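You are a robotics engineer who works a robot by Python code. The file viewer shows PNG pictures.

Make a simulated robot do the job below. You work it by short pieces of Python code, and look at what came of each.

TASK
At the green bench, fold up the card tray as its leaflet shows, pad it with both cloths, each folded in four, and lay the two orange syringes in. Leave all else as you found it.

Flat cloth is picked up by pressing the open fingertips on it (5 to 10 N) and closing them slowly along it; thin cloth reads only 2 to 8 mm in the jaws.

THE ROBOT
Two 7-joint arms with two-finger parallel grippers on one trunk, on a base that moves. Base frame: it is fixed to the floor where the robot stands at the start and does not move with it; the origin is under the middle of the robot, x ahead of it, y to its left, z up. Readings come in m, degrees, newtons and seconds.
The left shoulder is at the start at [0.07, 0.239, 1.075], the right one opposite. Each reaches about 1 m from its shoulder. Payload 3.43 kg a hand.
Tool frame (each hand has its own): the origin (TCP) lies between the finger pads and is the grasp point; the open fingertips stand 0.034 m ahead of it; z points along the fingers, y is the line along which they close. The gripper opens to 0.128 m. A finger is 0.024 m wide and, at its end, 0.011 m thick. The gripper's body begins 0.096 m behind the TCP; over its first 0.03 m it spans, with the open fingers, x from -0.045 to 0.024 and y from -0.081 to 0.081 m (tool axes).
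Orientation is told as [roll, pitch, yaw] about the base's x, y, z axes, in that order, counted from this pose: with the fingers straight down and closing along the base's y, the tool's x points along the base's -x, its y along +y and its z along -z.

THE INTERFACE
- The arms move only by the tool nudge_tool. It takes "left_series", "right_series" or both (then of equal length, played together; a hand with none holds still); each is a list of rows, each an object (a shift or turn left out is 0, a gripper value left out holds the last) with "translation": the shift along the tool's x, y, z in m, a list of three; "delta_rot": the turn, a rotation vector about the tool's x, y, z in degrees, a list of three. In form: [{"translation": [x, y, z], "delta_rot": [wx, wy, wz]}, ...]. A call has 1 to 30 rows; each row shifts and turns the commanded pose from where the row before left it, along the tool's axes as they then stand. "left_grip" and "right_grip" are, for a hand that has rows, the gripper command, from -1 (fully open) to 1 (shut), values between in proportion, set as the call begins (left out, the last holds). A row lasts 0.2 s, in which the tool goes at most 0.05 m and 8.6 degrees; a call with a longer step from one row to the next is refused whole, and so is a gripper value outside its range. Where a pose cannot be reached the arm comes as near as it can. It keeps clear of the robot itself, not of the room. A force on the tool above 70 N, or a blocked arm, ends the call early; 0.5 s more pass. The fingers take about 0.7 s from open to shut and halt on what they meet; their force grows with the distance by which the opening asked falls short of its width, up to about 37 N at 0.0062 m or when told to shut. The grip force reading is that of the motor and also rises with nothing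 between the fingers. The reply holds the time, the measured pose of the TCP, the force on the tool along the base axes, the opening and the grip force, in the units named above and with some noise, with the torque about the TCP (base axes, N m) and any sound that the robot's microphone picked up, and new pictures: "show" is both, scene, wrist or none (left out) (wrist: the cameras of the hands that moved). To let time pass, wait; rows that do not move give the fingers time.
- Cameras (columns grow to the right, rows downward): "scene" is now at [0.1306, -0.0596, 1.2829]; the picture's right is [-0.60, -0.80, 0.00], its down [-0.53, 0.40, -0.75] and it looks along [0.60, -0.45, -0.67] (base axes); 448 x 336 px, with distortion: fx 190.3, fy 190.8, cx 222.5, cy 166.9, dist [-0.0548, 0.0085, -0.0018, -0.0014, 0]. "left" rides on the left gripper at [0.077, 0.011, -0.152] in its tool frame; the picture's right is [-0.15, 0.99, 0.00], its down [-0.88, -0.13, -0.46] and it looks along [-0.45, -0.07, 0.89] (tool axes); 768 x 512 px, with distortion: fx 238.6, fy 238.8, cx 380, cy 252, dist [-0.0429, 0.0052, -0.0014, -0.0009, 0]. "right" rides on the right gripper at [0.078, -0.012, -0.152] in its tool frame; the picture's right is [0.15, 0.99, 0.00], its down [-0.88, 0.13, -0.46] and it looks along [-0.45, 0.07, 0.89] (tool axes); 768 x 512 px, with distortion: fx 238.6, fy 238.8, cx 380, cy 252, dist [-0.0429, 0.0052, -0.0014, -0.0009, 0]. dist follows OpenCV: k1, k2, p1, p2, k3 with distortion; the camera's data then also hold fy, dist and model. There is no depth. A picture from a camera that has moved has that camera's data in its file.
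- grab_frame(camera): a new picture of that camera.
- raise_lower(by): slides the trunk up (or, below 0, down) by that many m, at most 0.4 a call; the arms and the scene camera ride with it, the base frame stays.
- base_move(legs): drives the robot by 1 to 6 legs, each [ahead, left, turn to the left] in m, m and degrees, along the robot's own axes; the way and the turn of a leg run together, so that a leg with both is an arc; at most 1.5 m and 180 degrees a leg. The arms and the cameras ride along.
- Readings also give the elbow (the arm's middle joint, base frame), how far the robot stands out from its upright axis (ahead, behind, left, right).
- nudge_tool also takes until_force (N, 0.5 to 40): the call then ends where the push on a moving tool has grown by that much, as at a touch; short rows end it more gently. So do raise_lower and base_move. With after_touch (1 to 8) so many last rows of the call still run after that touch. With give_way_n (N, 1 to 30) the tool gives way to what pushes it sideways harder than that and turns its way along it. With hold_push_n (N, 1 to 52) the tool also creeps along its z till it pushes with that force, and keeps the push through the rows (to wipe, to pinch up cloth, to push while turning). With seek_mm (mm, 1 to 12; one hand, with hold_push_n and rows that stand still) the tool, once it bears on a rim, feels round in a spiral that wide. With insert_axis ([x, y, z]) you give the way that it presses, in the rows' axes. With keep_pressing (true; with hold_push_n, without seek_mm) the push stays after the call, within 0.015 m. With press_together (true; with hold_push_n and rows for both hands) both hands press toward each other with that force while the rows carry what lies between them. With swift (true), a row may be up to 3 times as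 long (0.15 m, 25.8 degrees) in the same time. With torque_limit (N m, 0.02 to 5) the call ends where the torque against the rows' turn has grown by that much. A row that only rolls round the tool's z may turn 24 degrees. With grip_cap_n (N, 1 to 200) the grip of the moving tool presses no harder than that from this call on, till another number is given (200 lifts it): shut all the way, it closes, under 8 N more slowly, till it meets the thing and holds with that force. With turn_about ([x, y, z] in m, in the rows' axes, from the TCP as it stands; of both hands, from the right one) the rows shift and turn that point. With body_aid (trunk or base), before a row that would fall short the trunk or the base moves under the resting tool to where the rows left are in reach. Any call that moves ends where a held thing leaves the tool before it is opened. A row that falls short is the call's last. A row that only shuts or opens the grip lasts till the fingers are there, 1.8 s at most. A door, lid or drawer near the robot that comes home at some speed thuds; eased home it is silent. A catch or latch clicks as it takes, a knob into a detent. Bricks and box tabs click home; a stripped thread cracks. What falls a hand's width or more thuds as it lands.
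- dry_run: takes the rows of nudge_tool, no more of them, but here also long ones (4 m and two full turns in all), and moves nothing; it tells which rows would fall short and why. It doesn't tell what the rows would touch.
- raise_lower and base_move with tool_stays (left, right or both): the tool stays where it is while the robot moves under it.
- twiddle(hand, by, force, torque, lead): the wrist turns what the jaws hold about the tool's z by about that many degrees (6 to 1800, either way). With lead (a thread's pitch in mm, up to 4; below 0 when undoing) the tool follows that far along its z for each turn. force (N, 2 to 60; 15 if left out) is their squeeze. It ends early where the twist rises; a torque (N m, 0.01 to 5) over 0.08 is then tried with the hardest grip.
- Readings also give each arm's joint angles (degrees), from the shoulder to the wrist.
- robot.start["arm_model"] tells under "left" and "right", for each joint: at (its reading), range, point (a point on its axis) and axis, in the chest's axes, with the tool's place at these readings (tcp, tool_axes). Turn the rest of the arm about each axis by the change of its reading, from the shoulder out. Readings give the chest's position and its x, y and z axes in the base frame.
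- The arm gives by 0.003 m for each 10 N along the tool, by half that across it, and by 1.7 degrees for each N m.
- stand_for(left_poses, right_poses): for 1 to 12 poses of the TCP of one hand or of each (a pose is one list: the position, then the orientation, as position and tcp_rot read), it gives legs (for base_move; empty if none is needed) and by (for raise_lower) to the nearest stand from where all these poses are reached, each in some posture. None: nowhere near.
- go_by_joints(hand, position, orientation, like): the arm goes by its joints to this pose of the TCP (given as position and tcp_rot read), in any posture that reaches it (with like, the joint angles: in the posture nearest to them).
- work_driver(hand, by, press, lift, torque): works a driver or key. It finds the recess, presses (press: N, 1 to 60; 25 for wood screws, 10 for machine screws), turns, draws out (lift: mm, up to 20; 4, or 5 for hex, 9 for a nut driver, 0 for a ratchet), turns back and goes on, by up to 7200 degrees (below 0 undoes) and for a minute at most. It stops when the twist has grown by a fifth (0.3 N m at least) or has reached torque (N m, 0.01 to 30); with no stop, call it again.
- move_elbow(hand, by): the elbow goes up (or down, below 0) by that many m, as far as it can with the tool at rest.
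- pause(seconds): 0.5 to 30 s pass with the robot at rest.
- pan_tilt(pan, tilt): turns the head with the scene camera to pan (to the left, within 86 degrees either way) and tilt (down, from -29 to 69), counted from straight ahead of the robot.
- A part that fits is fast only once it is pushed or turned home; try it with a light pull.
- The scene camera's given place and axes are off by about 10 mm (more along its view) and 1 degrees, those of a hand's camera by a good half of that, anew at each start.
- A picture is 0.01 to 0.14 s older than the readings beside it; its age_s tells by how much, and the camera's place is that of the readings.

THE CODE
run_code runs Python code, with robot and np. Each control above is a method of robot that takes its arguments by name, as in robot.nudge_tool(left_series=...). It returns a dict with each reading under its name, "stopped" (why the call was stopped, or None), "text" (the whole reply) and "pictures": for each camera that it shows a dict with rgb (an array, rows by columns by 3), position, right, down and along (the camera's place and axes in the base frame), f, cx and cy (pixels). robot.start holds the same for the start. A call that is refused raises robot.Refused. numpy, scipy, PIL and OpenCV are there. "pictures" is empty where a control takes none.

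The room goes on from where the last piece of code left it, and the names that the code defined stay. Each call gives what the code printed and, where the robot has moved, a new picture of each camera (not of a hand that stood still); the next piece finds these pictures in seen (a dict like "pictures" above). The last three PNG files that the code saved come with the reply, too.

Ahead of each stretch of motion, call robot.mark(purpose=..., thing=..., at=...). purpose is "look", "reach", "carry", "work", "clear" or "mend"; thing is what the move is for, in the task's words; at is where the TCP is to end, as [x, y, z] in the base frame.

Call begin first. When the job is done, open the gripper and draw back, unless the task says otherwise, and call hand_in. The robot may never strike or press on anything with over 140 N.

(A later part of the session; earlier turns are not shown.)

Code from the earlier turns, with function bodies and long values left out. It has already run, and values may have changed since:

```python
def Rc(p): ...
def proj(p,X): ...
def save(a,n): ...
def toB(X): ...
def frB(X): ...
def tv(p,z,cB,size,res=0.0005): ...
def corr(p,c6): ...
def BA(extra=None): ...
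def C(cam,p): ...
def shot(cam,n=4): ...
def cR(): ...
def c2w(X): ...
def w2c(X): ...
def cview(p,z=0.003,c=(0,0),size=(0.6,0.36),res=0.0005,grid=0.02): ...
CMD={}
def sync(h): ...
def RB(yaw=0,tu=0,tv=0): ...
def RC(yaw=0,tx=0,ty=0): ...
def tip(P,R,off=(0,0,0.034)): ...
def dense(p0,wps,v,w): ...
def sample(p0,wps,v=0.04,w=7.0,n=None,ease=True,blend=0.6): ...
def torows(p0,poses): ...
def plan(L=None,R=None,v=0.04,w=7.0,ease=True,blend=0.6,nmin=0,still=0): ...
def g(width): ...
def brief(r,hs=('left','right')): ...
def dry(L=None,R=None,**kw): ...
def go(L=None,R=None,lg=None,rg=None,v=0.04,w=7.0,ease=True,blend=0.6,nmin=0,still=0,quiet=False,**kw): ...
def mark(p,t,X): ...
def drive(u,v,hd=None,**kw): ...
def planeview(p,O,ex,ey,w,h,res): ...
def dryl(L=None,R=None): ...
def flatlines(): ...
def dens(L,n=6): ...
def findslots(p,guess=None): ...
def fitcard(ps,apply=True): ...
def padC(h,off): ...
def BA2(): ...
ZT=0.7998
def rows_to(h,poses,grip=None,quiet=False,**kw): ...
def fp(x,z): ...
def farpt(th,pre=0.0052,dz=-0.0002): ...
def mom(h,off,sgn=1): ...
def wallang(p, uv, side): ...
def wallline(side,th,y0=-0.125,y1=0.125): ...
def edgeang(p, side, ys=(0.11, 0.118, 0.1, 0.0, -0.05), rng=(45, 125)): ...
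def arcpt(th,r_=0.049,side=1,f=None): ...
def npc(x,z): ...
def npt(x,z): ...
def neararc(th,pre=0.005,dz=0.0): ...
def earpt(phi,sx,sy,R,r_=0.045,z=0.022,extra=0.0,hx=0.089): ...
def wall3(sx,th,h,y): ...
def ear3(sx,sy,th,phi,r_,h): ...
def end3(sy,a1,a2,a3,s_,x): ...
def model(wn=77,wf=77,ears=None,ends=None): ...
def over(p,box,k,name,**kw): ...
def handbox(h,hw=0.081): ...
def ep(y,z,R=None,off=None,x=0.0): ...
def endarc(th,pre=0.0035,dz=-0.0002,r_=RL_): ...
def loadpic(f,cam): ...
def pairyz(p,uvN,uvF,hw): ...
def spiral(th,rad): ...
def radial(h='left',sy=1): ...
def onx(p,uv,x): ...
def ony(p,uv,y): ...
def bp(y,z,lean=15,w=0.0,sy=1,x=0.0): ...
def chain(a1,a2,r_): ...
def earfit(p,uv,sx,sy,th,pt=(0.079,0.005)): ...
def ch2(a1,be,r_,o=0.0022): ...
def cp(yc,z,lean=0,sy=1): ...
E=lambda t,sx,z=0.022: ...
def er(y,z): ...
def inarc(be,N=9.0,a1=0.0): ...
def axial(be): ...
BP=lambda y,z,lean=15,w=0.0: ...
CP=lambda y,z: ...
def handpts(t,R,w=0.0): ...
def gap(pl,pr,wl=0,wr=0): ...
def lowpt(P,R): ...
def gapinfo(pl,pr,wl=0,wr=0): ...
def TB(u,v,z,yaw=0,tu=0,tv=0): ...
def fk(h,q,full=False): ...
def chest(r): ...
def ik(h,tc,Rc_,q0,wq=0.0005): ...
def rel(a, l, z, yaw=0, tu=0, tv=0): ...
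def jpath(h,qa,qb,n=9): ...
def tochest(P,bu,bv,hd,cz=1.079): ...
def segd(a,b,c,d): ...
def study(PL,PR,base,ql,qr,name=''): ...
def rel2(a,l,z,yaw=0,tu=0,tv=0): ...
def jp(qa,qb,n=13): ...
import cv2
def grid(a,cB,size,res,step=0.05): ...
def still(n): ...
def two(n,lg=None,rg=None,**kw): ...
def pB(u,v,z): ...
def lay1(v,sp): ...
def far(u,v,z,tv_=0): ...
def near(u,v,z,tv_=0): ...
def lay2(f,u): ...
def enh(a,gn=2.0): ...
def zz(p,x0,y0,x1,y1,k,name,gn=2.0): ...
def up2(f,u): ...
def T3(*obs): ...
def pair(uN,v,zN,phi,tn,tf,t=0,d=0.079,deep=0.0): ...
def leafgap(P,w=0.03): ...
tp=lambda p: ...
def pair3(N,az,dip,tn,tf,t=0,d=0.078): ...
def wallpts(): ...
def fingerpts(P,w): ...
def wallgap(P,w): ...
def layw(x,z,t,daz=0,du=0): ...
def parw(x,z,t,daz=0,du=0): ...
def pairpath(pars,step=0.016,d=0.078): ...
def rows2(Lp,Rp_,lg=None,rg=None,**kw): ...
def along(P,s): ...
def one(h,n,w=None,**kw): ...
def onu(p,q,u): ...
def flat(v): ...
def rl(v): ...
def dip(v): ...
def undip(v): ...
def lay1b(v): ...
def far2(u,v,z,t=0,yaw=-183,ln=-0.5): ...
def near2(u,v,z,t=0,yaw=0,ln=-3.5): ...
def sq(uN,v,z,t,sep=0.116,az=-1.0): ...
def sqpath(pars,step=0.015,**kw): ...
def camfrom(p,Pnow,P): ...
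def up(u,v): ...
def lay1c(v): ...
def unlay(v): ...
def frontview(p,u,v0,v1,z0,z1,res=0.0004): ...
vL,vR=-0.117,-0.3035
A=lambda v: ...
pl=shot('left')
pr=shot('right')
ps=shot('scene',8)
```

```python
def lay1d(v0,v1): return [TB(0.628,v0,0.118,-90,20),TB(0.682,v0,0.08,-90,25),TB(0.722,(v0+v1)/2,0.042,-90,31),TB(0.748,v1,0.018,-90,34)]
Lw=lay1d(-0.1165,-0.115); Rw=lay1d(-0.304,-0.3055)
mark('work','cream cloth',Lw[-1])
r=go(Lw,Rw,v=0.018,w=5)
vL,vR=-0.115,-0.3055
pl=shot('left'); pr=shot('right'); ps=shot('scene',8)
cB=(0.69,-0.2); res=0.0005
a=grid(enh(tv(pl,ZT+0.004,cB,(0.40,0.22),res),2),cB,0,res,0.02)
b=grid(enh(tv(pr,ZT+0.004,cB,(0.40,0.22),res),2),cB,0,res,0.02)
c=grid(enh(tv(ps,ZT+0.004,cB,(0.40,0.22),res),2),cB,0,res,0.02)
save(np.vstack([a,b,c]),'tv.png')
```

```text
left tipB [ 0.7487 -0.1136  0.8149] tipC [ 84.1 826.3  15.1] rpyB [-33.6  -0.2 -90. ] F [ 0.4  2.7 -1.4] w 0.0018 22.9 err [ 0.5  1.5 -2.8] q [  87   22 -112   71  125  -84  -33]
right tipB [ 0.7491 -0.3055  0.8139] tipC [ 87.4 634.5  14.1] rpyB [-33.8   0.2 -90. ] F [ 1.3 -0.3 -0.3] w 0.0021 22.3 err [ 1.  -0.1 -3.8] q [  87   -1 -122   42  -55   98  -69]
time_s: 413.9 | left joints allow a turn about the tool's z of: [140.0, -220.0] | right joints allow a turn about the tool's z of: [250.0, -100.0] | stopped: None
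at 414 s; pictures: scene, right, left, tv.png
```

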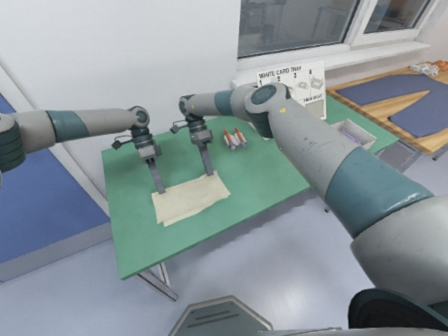

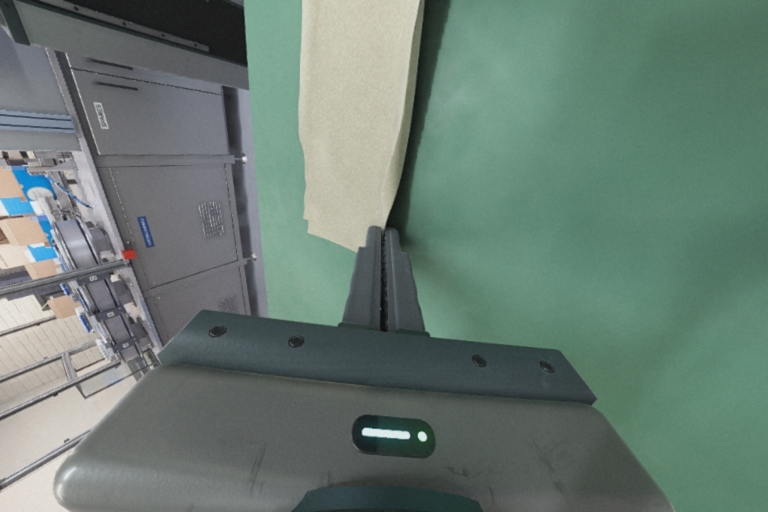

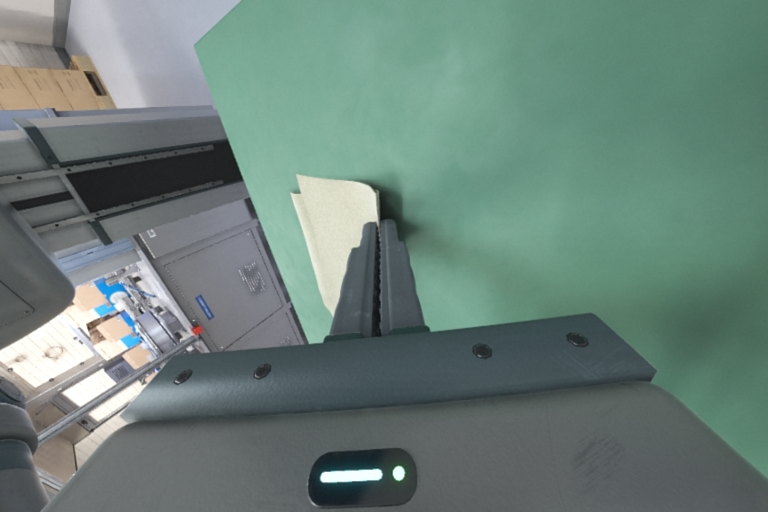

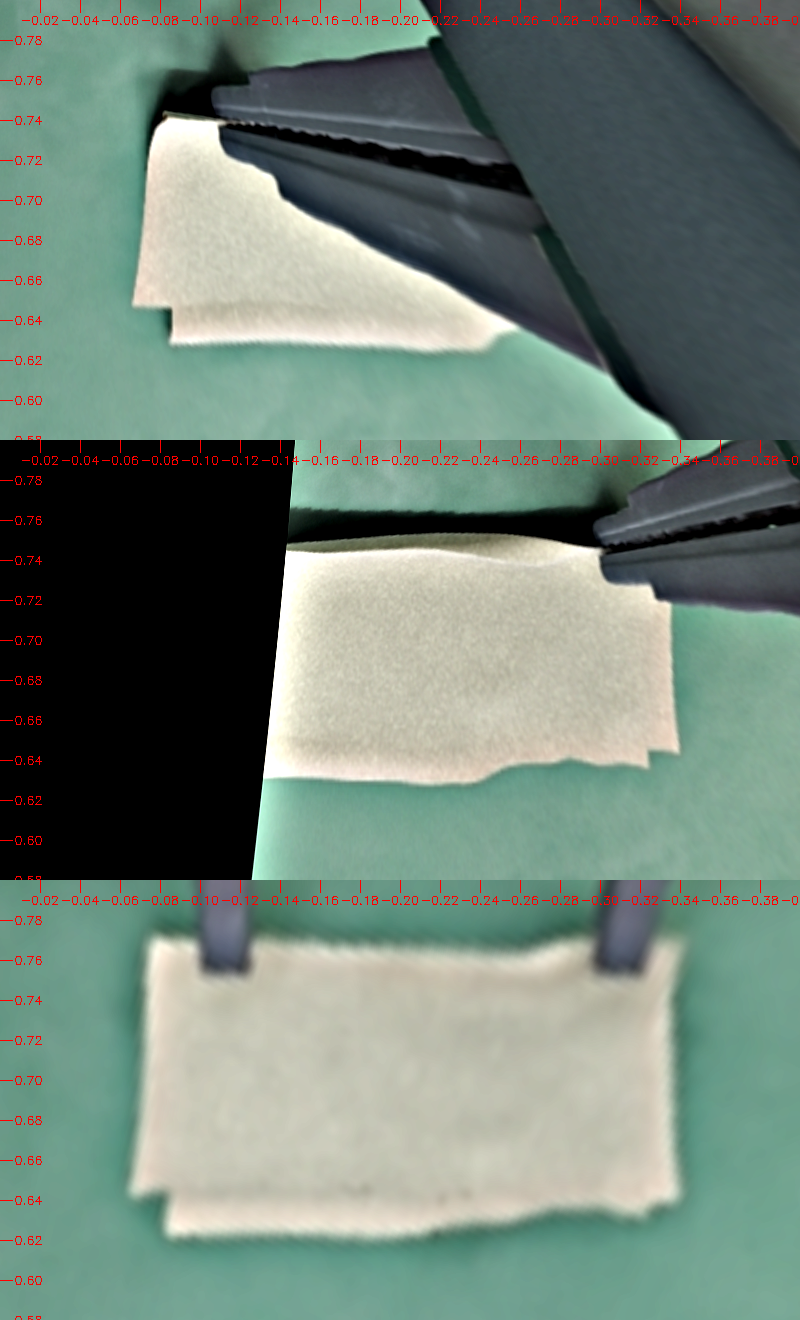

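```python
PL0=CMD['left']; PR0=CMD['right']
upz=lambda P,dz:(P[0]+np.array([0,0,dz]),P[1])
Lw=[upz(PL0,0.003)+(0.0015,),upz(along(PL0,0.035),0.003)+(0.02,),TB(0.772,-0.16,0.078,-145,6,0)]
Rw=[upz(PR0,0.003)+(0.0015,),upz(along(PR0,0.035),0.003)+(0.02,),TB(0.665,-0.27,0.078,-35,0,0)]
P=plan(Lw,Rw,v=0.035,w=7)
print(len(P['left']),[round(gap(a,b,0.023,0.023),3) for a,b in zip(P['left'],P['right'])])
dry(Lw,Rw,v=0.035,w=7)
dryl(Lw[1:]+[far2(0.757,-0.203,0.03,0,-180,3.5),far2(0.757,-0.203,0.0,0,-180,3.5),far2(0.757,-0.203,0.2,0,-180,3.5)],Rw[1:]+[near2(0.635,-0.203,0.03,0,0,0.5),near2(0.635,-0.203,0.0,0,0,0.5),near2(0.635,-0.203,0.2,0,0,0.5)])
print(gap(far2(0.757,-0.203,0.0,0,-180,3.5),near2(0.635,-0.203,0.0,0,0,0.5),0.046,0.046))
```

```text
14 [np.float64(0.046), np.float64(0.046), np.float64(0.046), np.float64(0.044), np.float64(0.031), np.float64(0.015), np.float64(0.006), np.float64(0.007), np.float64(0.024), np.float64(0.03), np.float64(0.034), np.float64(0.041), np.float64(0.044), np.float64(0.047)]
14 rows: every row is in reach
every row is in reach
0.027925074604464285
at 414 s; pictures: scene
```

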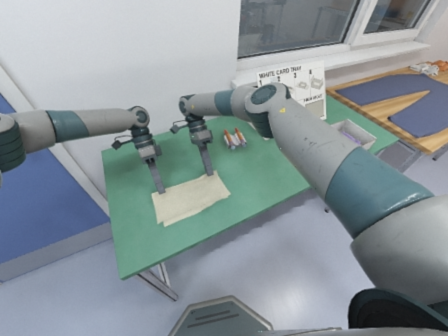

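```python
Lw=[upz(PL0,0.003)+(0.0012,),upz(along(PL0,0.035),0.003)+(0.02,),TB(0.778,-0.115,0.07,-118,18,0),TB(0.768,-0.16,0.078,-150,5,0)]
Rw=[upz(PR0,0.003)+(0.0012,),upz(along(PR0,0.035),0.003)+(0.02,),TB(0.725,-0.305,0.07,-58,14,0),TB(0.66,-0.26,0.078,-28,0,0)]
P=plan(Lw,Rw,v=0.035,w=7)
print(len(P['left']),[float(round(gap(a,b,0.023,0.023),3)) for a,b in zip(P['left'],P['right'])])
print([ (toB(tp(a))-[0,0,ZT]).round(3).tolist() for a in P['right']])
dry(Lw,Rw,v=0.035,w=7)
```

```text
16 [0.046, 0.046, 0.046, 0.046, 0.044, 0.037, 0.035, 0.038, 0.047, 0.061, 0.068, 0.056, 0.051, 0.042, 0.039, 0.04]
[[0.748, -0.306, 0.019], [0.748, -0.306, 0.02], [0.749, -0.306, 0.023], [0.757, -0.306, 0.035], [0.764, -0.306, 0.048], [0.759, -0.306, 0.054], [0.752, -0.306, 0.057], [0.744, -0.306, 0.06], [0.737, -0.306, 0.064], [0.729, -0.305, 0.068], [0.719, -0.301, 0.071], [0.706, -0.292, 0.072], [0.693, -0.283, 0.074], [0.68, -0.274, 0.075], [0.667, -0.265, 0.077], [0.66, -0.26, 0.078]]
16 rows: every row is in reach
at 414 s; pictures: scene
```

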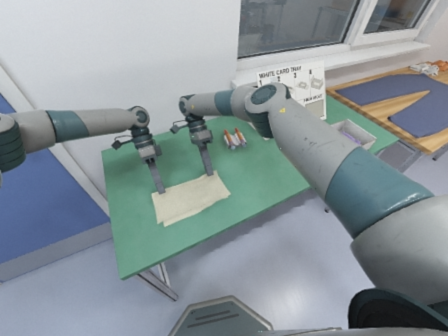

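```python
Lw[0]=upz(PL0,0.003)+(0.001,); Rw[0]=upz(PR0,0.003)+(0.001,)
mark('clear','cream cloth',Lw[-1])
r=go(Lw,Rw,lg=0.023,rg=0.023,v=0.035,w=7,grip_cap_n=200)
pl=shot('left'); pr=shot('right'); ps=shot('scene',8)
cB=(0.70,-0.2); res=0.0005
a=grid(enh(tv(pl,ZT+0.003,cB,(0.40,0.22),res),2),cB,0,res,0.02)
b=grid(enh(tv(pr,ZT+0.003,cB,(0.40,0.22),res),2),cB,0,res,0.02)
c=grid(enh(tv(ps,ZT+0.003,cB,(0.40,0.22),res),2),cB,0,res,0.02)
save(np.vstack([a,b,c]),'tv.png')
```

```text
left tipB [ 0.7688 -0.1599  0.8749] tipC [104.9 780.4  75.1] rpyB [  -2.3   -4.3 -149.7] F [0.2 1.  0.1] w 0.0228 0.0 err [ 0.7  0.2 -2.9] q [  97   22 -110   94  100  -73  -66]
right tipB [ 0.6602 -0.2608  0.8749] tipC [ -2.2 677.8  75.1] rpyB [  0.2   0.2 -27.9] F [ 0.5 -0.6 -0.1] w 0.0231 0.1 err [ 0.2 -0.9 -2.9] q [ 105   19 -119  112  -85   63  -80]
time_s: 418.0 | left joints allow a turn about the tool's z of: [100.0, -250.0] | right joints allow a turn about the tool's z of: [260.0, -90.0] | stopped: None
at 418 s; pictures: scene, right, left, tv.png
```

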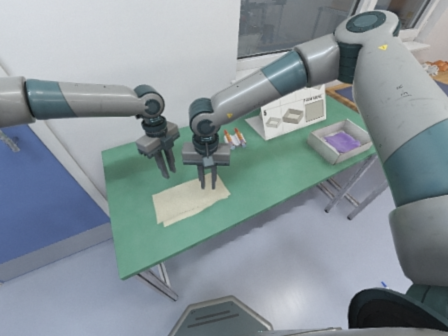

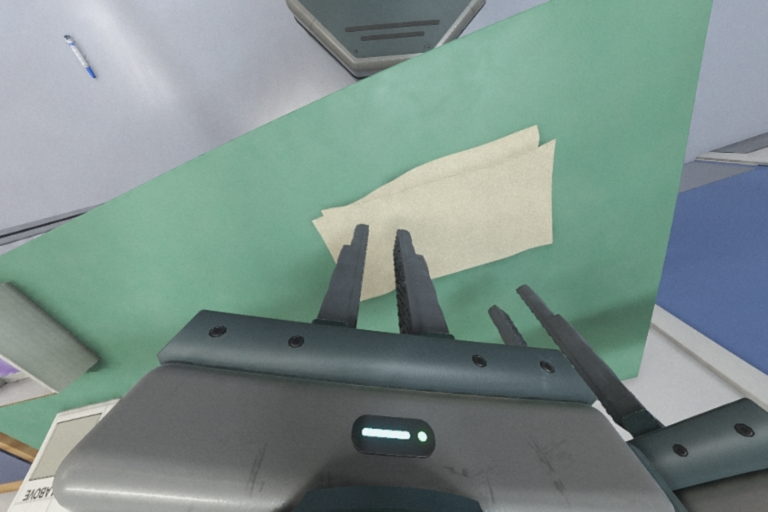

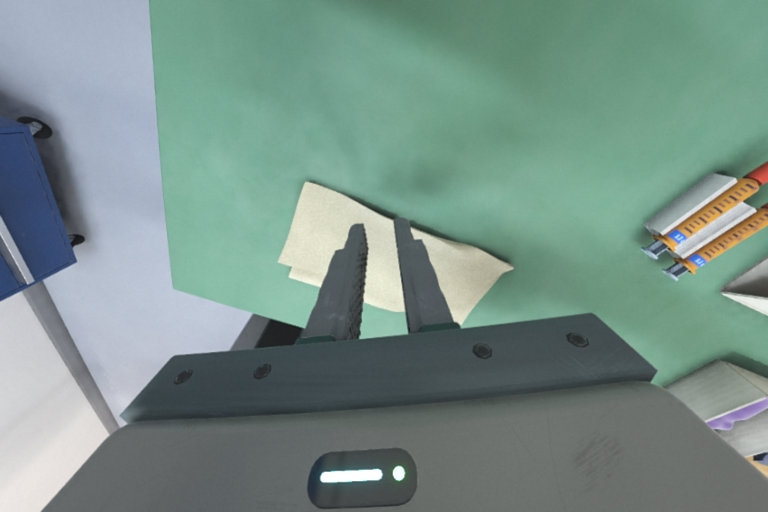

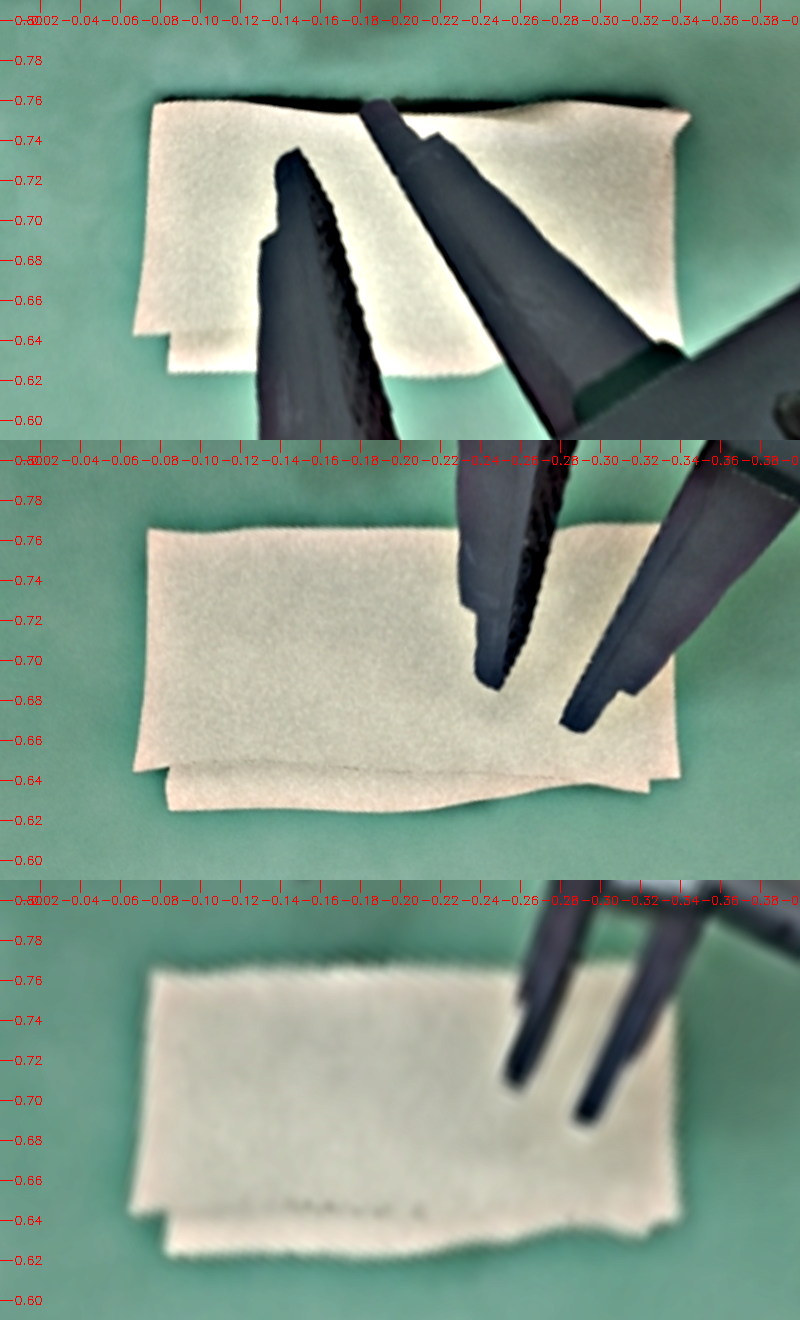

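```python
pl=shot('left',8); pr=shot('right',8)
cB=(0.695,-0.205); res=0.0002
a=grid(enh(tv(pl,ZT+0.002,cB,(0.14,0.17),res),3),cB,0,res,0.01)
b=grid(enh(tv(pr,ZT+0.002,cB,(0.14,0.17),res),3),cB,0,res,0.01)
save(np.hstack([a,b]),'tv.png')
print(toB(pl['position'])-[0,0,ZT],toB(pr['position'])-[0,0,ZT])
zz(pr,330,120,570,230,5,'a.png',3)
SYL4=pl
```

```text
[ 0.8532 -0.1306  0.2487] [ 0.5825 -0.2328  0.2663]
at 418 s; pictures: tv.png, a.png
```

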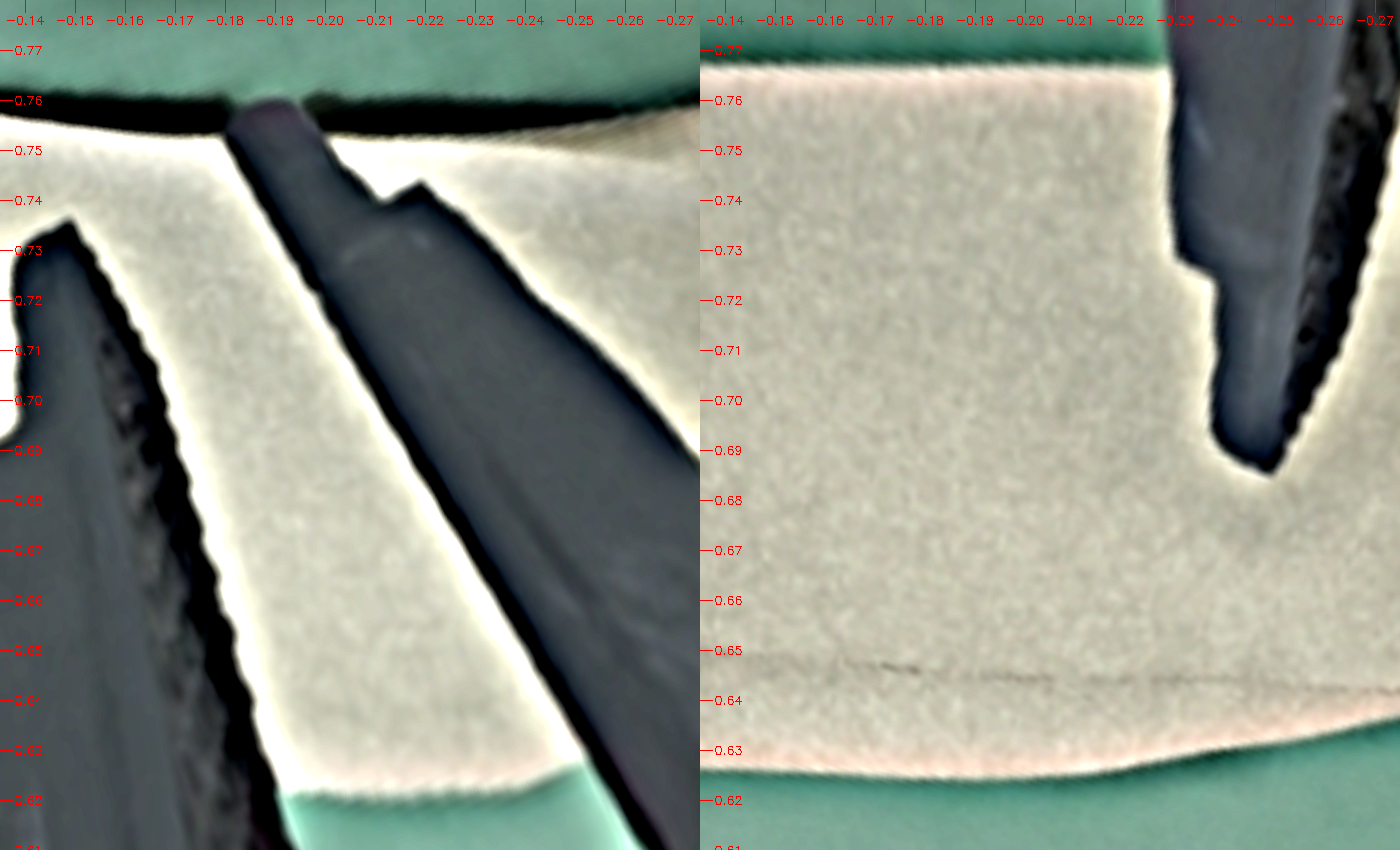

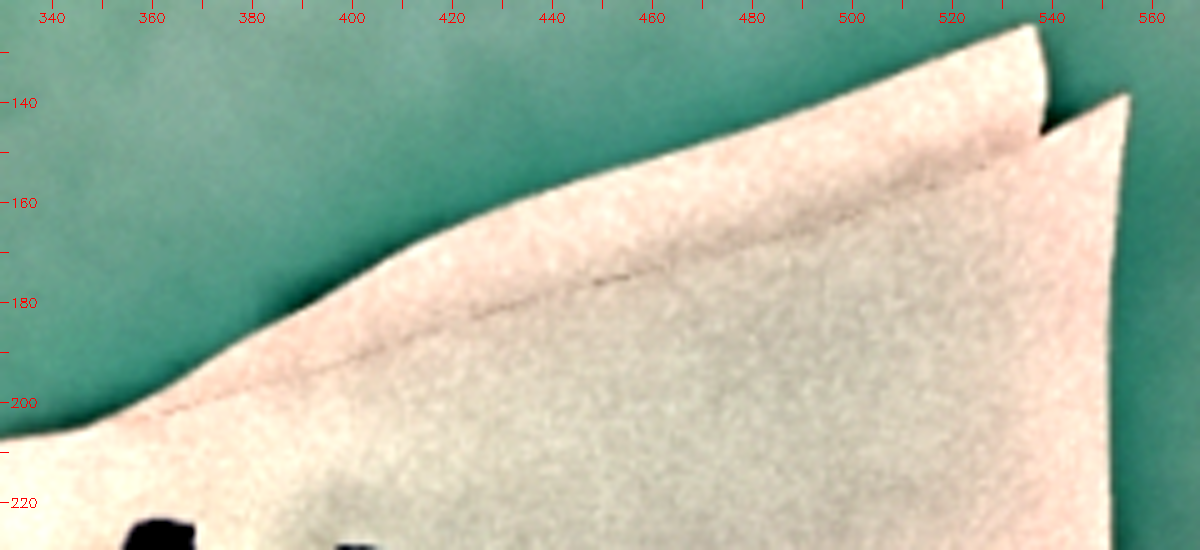

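```python
sync('left'); sync('right')
FA=lambda z,t=0: far2(0.750,-0.2065,z,t,-180,3.5)
NE=lambda z,t=0: near2(0.630,-0.2045,z,t,-2.2,0.5)
Lw=[FA(0.035),FA(0.0055)+(0.012,)]; Rw=[NE(0.035),NE(0.0045)+(0.012,)]
P=plan(Lw,Rw,v=0.03,w=7)
print([float(round(gap(a,b,0.046,0.046),3)) for a,b in zip(P['left'],P['right'])])
mark('reach','cream cloth',Rw[-1])
r=go(Lw,Rw,lg=0.046,rg=0.046,v=0.03,w=7,grip_cap_n=200)
pl=shot('left',8); pr=shot('right',8)
zz(pl,290,170,470,300,6,'a.png',2.5); zz(pr,290,170,470,300,6,'b.png',2.5)
```

```text
[0.037, 0.033, 0.031, 0.028, 0.027, 0.026, 0.026, 0.026]
left tipB [ 0.7497 -0.2055  0.8051] tipC [ 86.5 734.4   5.3] rpyB [ -0.1  -3.3 180. ] F [ 0.4  1.1 -0.4] w 0.0459 0.2 err [-0.4  0.9 -0.2] q [  91   16 -111   90   94  -69  -91]
right tipB [ 0.63   -0.2051  0.804 ] tipC [-33.2 733.    4.2] rpyB [-0.2  0.5 -2.3] F [-0.2 -0.4  0.5] w 0.0459 0.1 err [ 0.  -0.5 -0.3] q [  98   11 -121  112  -93   60  -94]
time_s: 420.1 | left joints allow a turn about the tool's z of: [80.0, -170.0] | right joints allow a turn about the tool's z of: [270.0, -70.0] | stopped: None
at 420 s; pictures: scene, right, left, a.png, b.png
```

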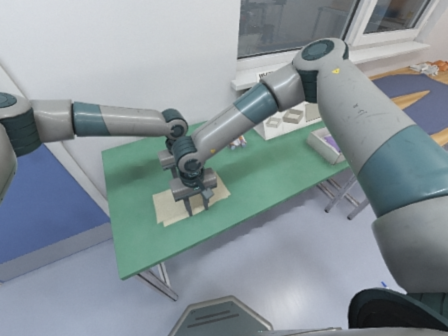

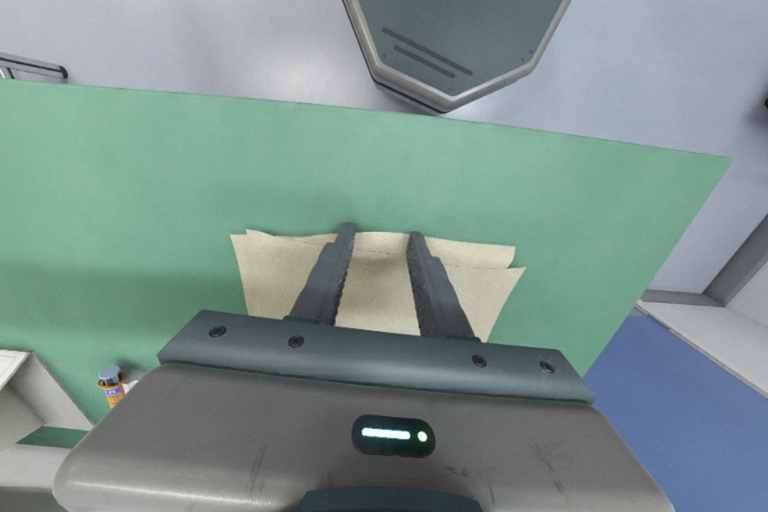

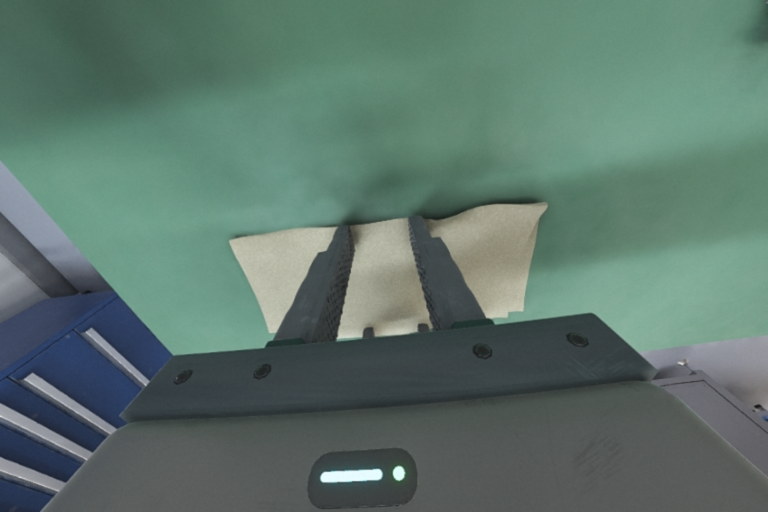

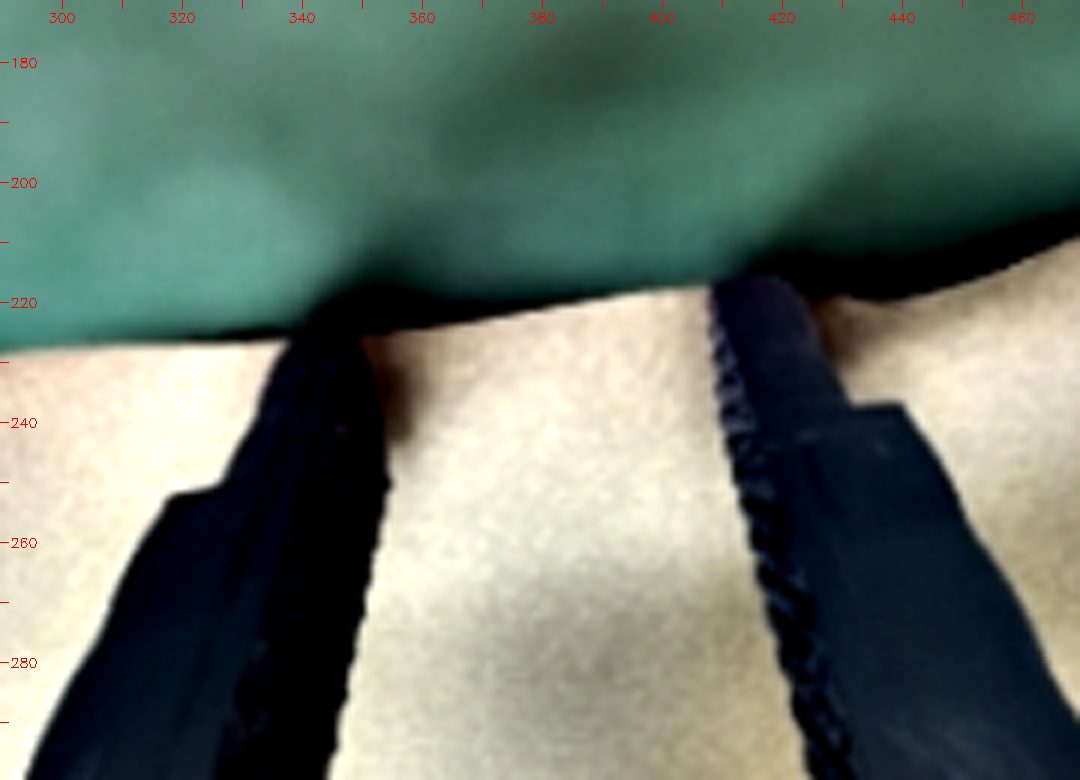

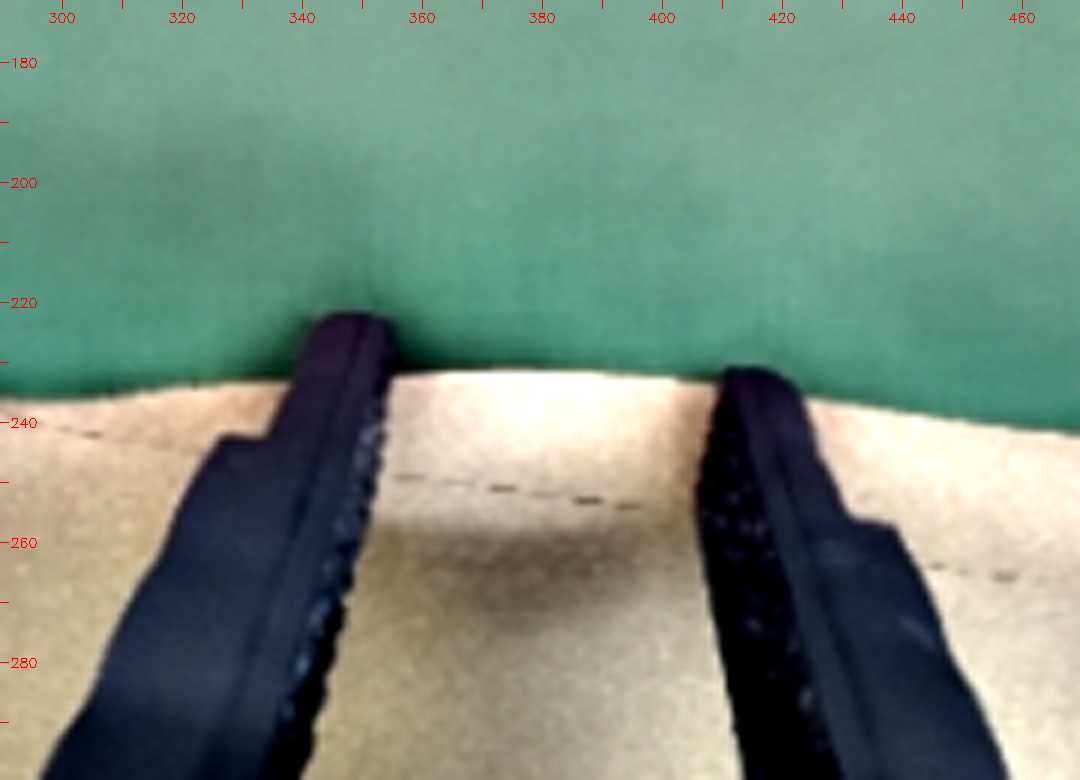

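```python
mark('work','cream cloth',CMD['right'])
r=two(7,hold_push_n=8)
r=two(10,lg=0,rg=0,hold_push_n=8,grip_cap_n=26)
pl=shot('left',8); pr=shot('right',8)
zz(pl,230,150,550,340,3,'a.png',2); zz(pr,230,150,550,340,3,'b.png',2)
```

```text
left tipB [ 0.7497 -0.2058  0.8013] tipC [ 86.5 734.2   1.5] rpyB [ -0.1  -3.2 180. ] F [-0.6  1.9  8.2] w 0.0459 0.0 err [0. 0. 0.] q [  90   15 -111   90   93  -69  -91]
right tipB [ 0.6301 -0.2045  0.8013] tipC [-33.1 733.6   1.5] rpyB [-0.1  0.4 -2.3] F [-0.4 -1.2  8.4] w 0.0459 0.0 err [0. 0. 0.] q [  98   11 -121  112  -94   60  -94]
time_s: 421.6 | left joints allow a turn about the tool's z of: [80.0, -170.0] | right joints allow a turn about the tool's z of: [270.0, -70.0] | stopped: None
left tipB [ 0.7492 -0.2063  0.8014] tipC [ 86.  733.7   1.6] rpyB [  0.   -3.6 180. ] F [-0.3  1.   7.6] w 0.0018 22.5 err [0. 0. 0.] q [  90   16 -110   90   94  -70  -91]
right tipB [ 0.6302 -0.2043  0.8012] tipC [-33.1 733.8   1.4] rpyB [ 0.   0.1 -2.4] F [-0.2 -0.6  7.5] w 0.0099 22.9 err [0. 0. 0.] q [  98   11 -121  112  -94   60  -93]
time_s: 425.2 | left joints allow a turn about the tool's z of: [80.0, -170.0] | right joints allow a turn about the tool's z of: [270.0, -70.0] | stopped: None
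at 425 s; pictures: scene, right, left, a.png, b.png
```

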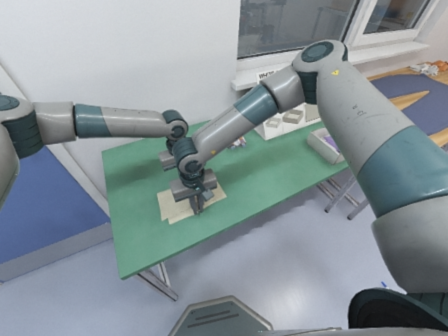

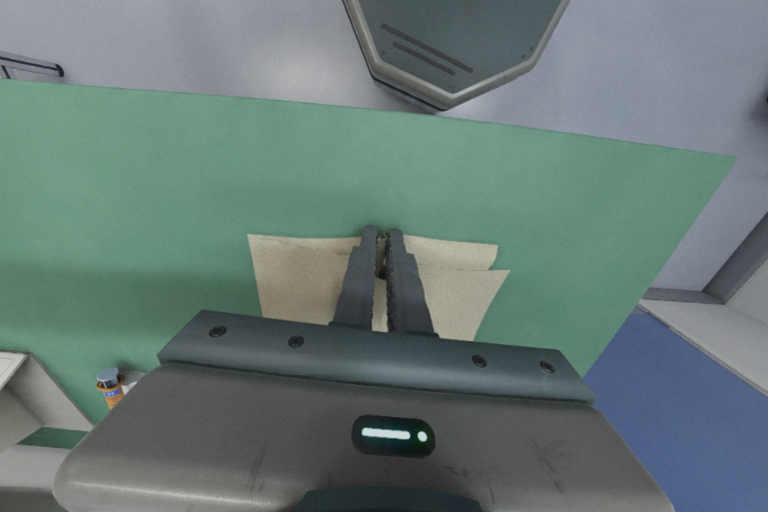

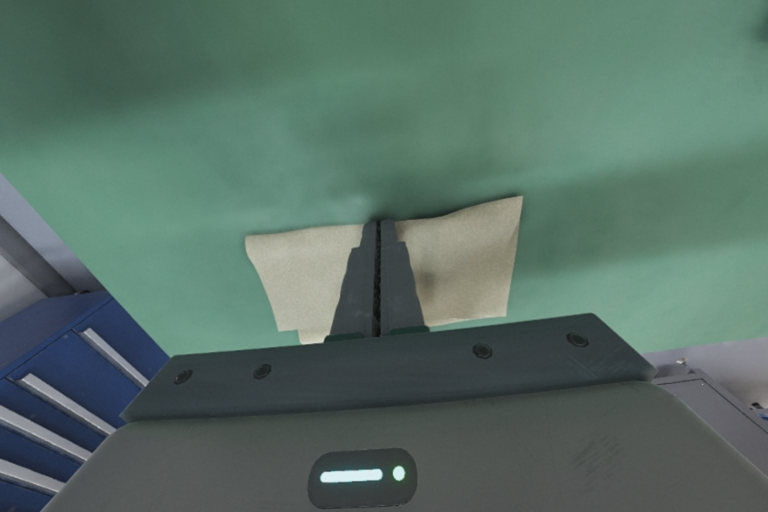

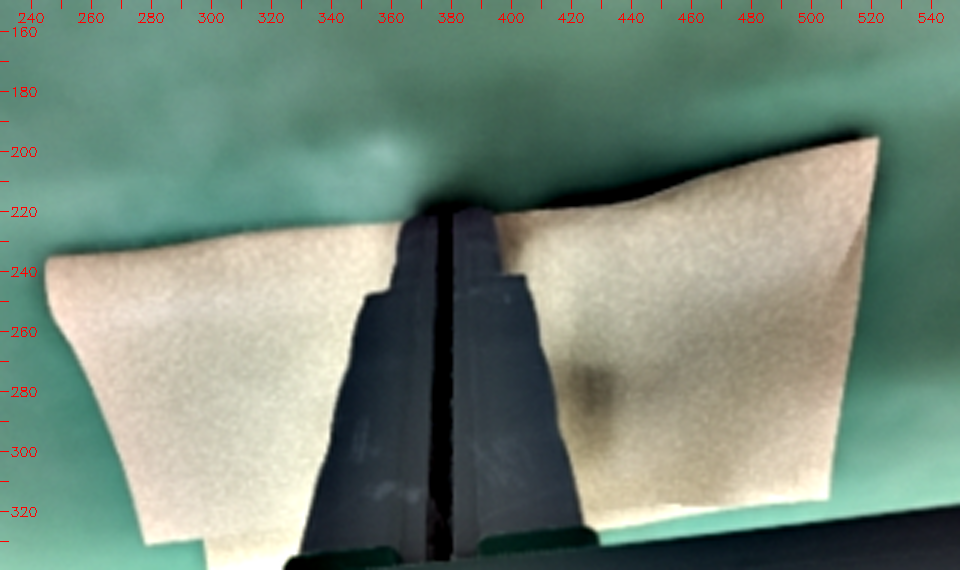

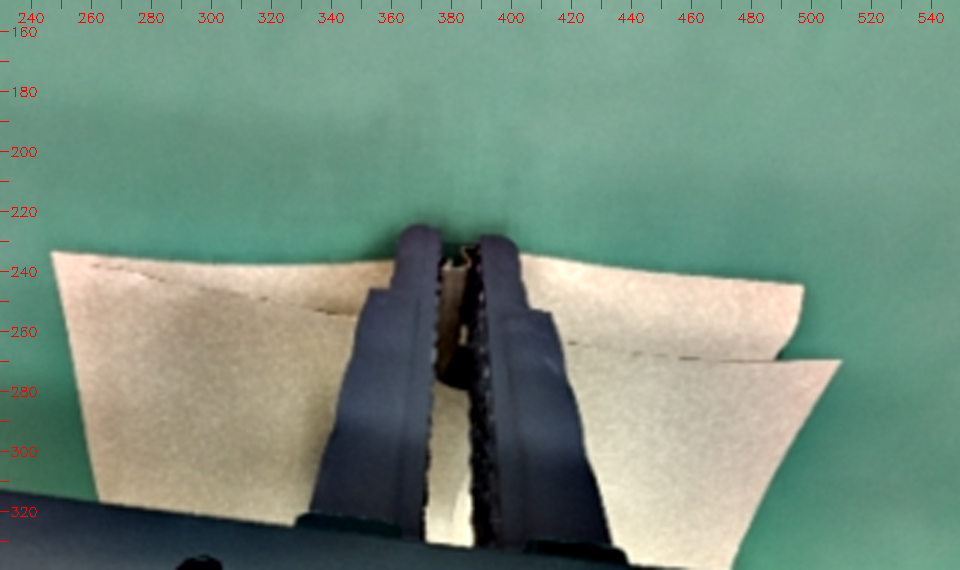

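```python
pr=shot('right',16)
zz(pr,350,215,420,345,9,'b.png',2.5)
a=np.asarray(pr['rgb'],float)[215:345,350:420]; a=np.clip((a/255)**0.55*300,0,255).astype(np.uint8)
save(cv2.resize(a,None,fx=9,fy=9,interpolation=cv2.INTER_CUBIC),'a.png')
```

```text
at 425 s; pictures: b.png, a.png
```

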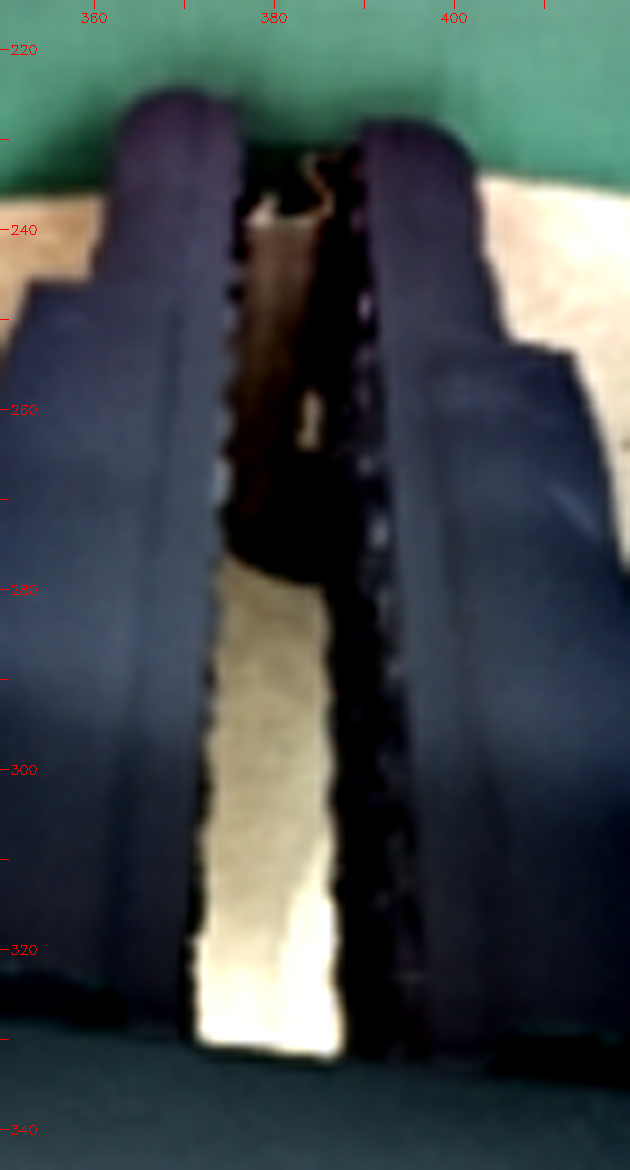

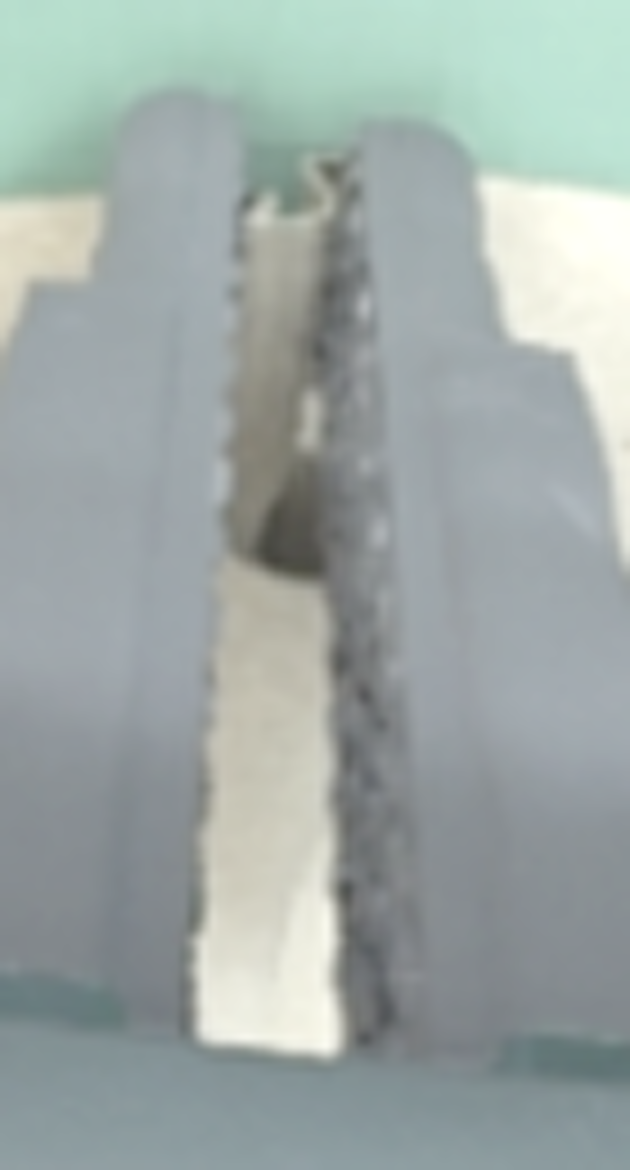

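```python
mark('carry','cream cloth',NE(0.205))
r=go([FA(0.022)],[NE(0.022)],v=0.006,w=5)
pl=shot('left',8); pr=shot('right',8)
zz(pl,230,150,550,340,3,'a.png',2); zz(pr,230,150,550,340,3,'b.png',2)
```

```text
left tipB [ 0.7497 -0.2051  0.818 ] tipC [ 86.5 734.8  18.2] rpyB [ -0.3  -3.2 180. ] F [ 0.5  0.8 -0.7] w 0.0018 22.6 err [-0.4  1.2 -3.8] q [  91   16 -110   91   94  -71  -90]
right tipB [ 0.6299 -0.2047  0.8183] tipC [-33.3 733.5  18.5] rpyB [-0.2  0.8 -2.1] F [-0.2 -0.3 -0.8] w 0.0096 22.6 err [ 0.1 -0.1 -3.5] q [  99   12 -120  113  -92   61  -95]
time_s: 426.9 | left joints allow a turn about the tool's z of: [80.0, -170.0] | right joints allow a turn about the tool's z of: [270.0, -70.0] | stopped: None
at 427 s; pictures: scene, right, left, a.png, b.png
```

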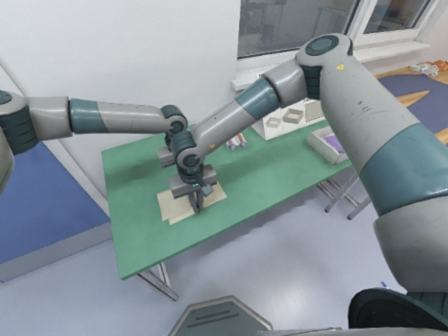

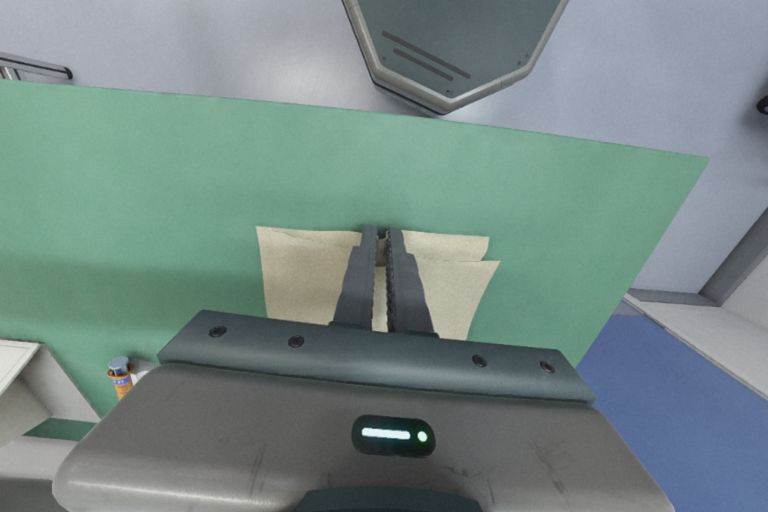

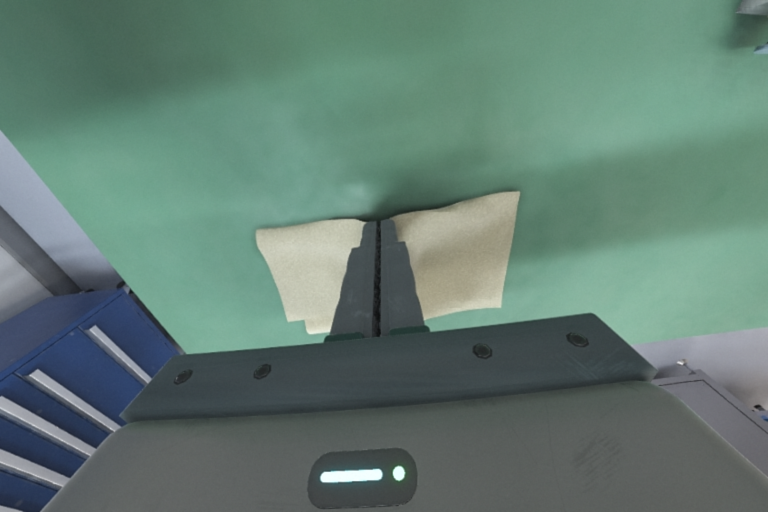

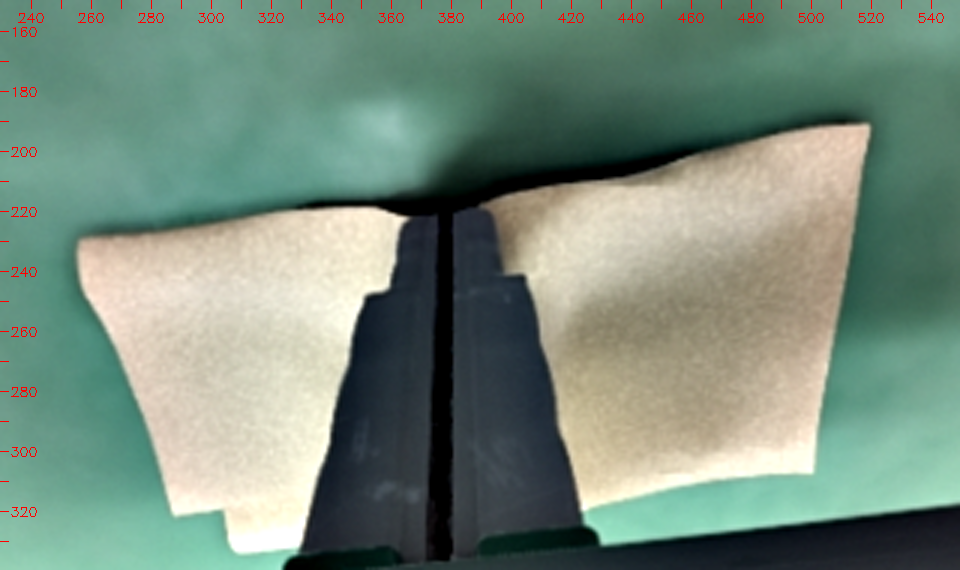

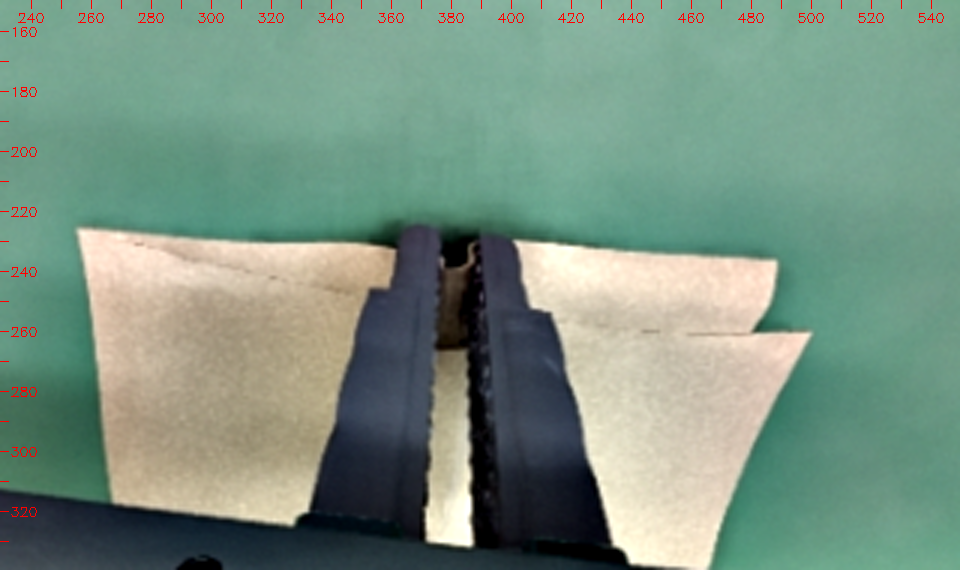

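```python
def sqc(uN,v,z,t,sep=0.119,az=-1.0):
    a=np.radians(az); return far2(uN+sep*np.cos(a),v+sep*np.sin(a),z,t,-180+az+1.0,3.5),near2(uN,v,z,t,az-1.2,0.5)
Lp,Rp_=sqc(0.630,-0.2045,0.205,0)
r=go([FA(0.07)+(0.015,),Lp],[NE(0.07)+(0.015,),Rp_],v=0.022,w=5)
pl=shot('left',8); pr=shot('right',8); ps=shot('scene',8)
zz(pl,300,150,460,340,5,'a.png',2); zz(pr,300,150,460,340,5,'b.png',2); zz(ps,160,130,270,240,8,'c.png',1.5)
```

```text
left tipB [ 0.7486 -0.2059  1.001 ] tipC [ 85.4 734.1 201.2] rpyB [ -0.3  -3.2 180. ] F [ 0.2  0.9 -0.1] w 0.0018 22.8 err [-0.6  0.5 -3.8] q [ 106   18 -102   93  108  -83  -92]
right tipB [ 0.6304 -0.2045  1.0009] tipC [-32.8 733.6 201.1] rpyB [-0.2  0.9 -2. ] F [-0.2 -0.7 -0.4] w 0.0096 23.4 err [ 0.7  0.1 -3.9] q [ 115   16 -108  114  -71   72 -102]
time_s: 429.6 | left joints allow a turn about the tool's z of: [80.0, -160.0] | right joints allow a turn about the tool's z of: [170.0, -70.0] | stopped: None
at 431 s; pictures: scene, right, left, a.png, b.png, c.png
```

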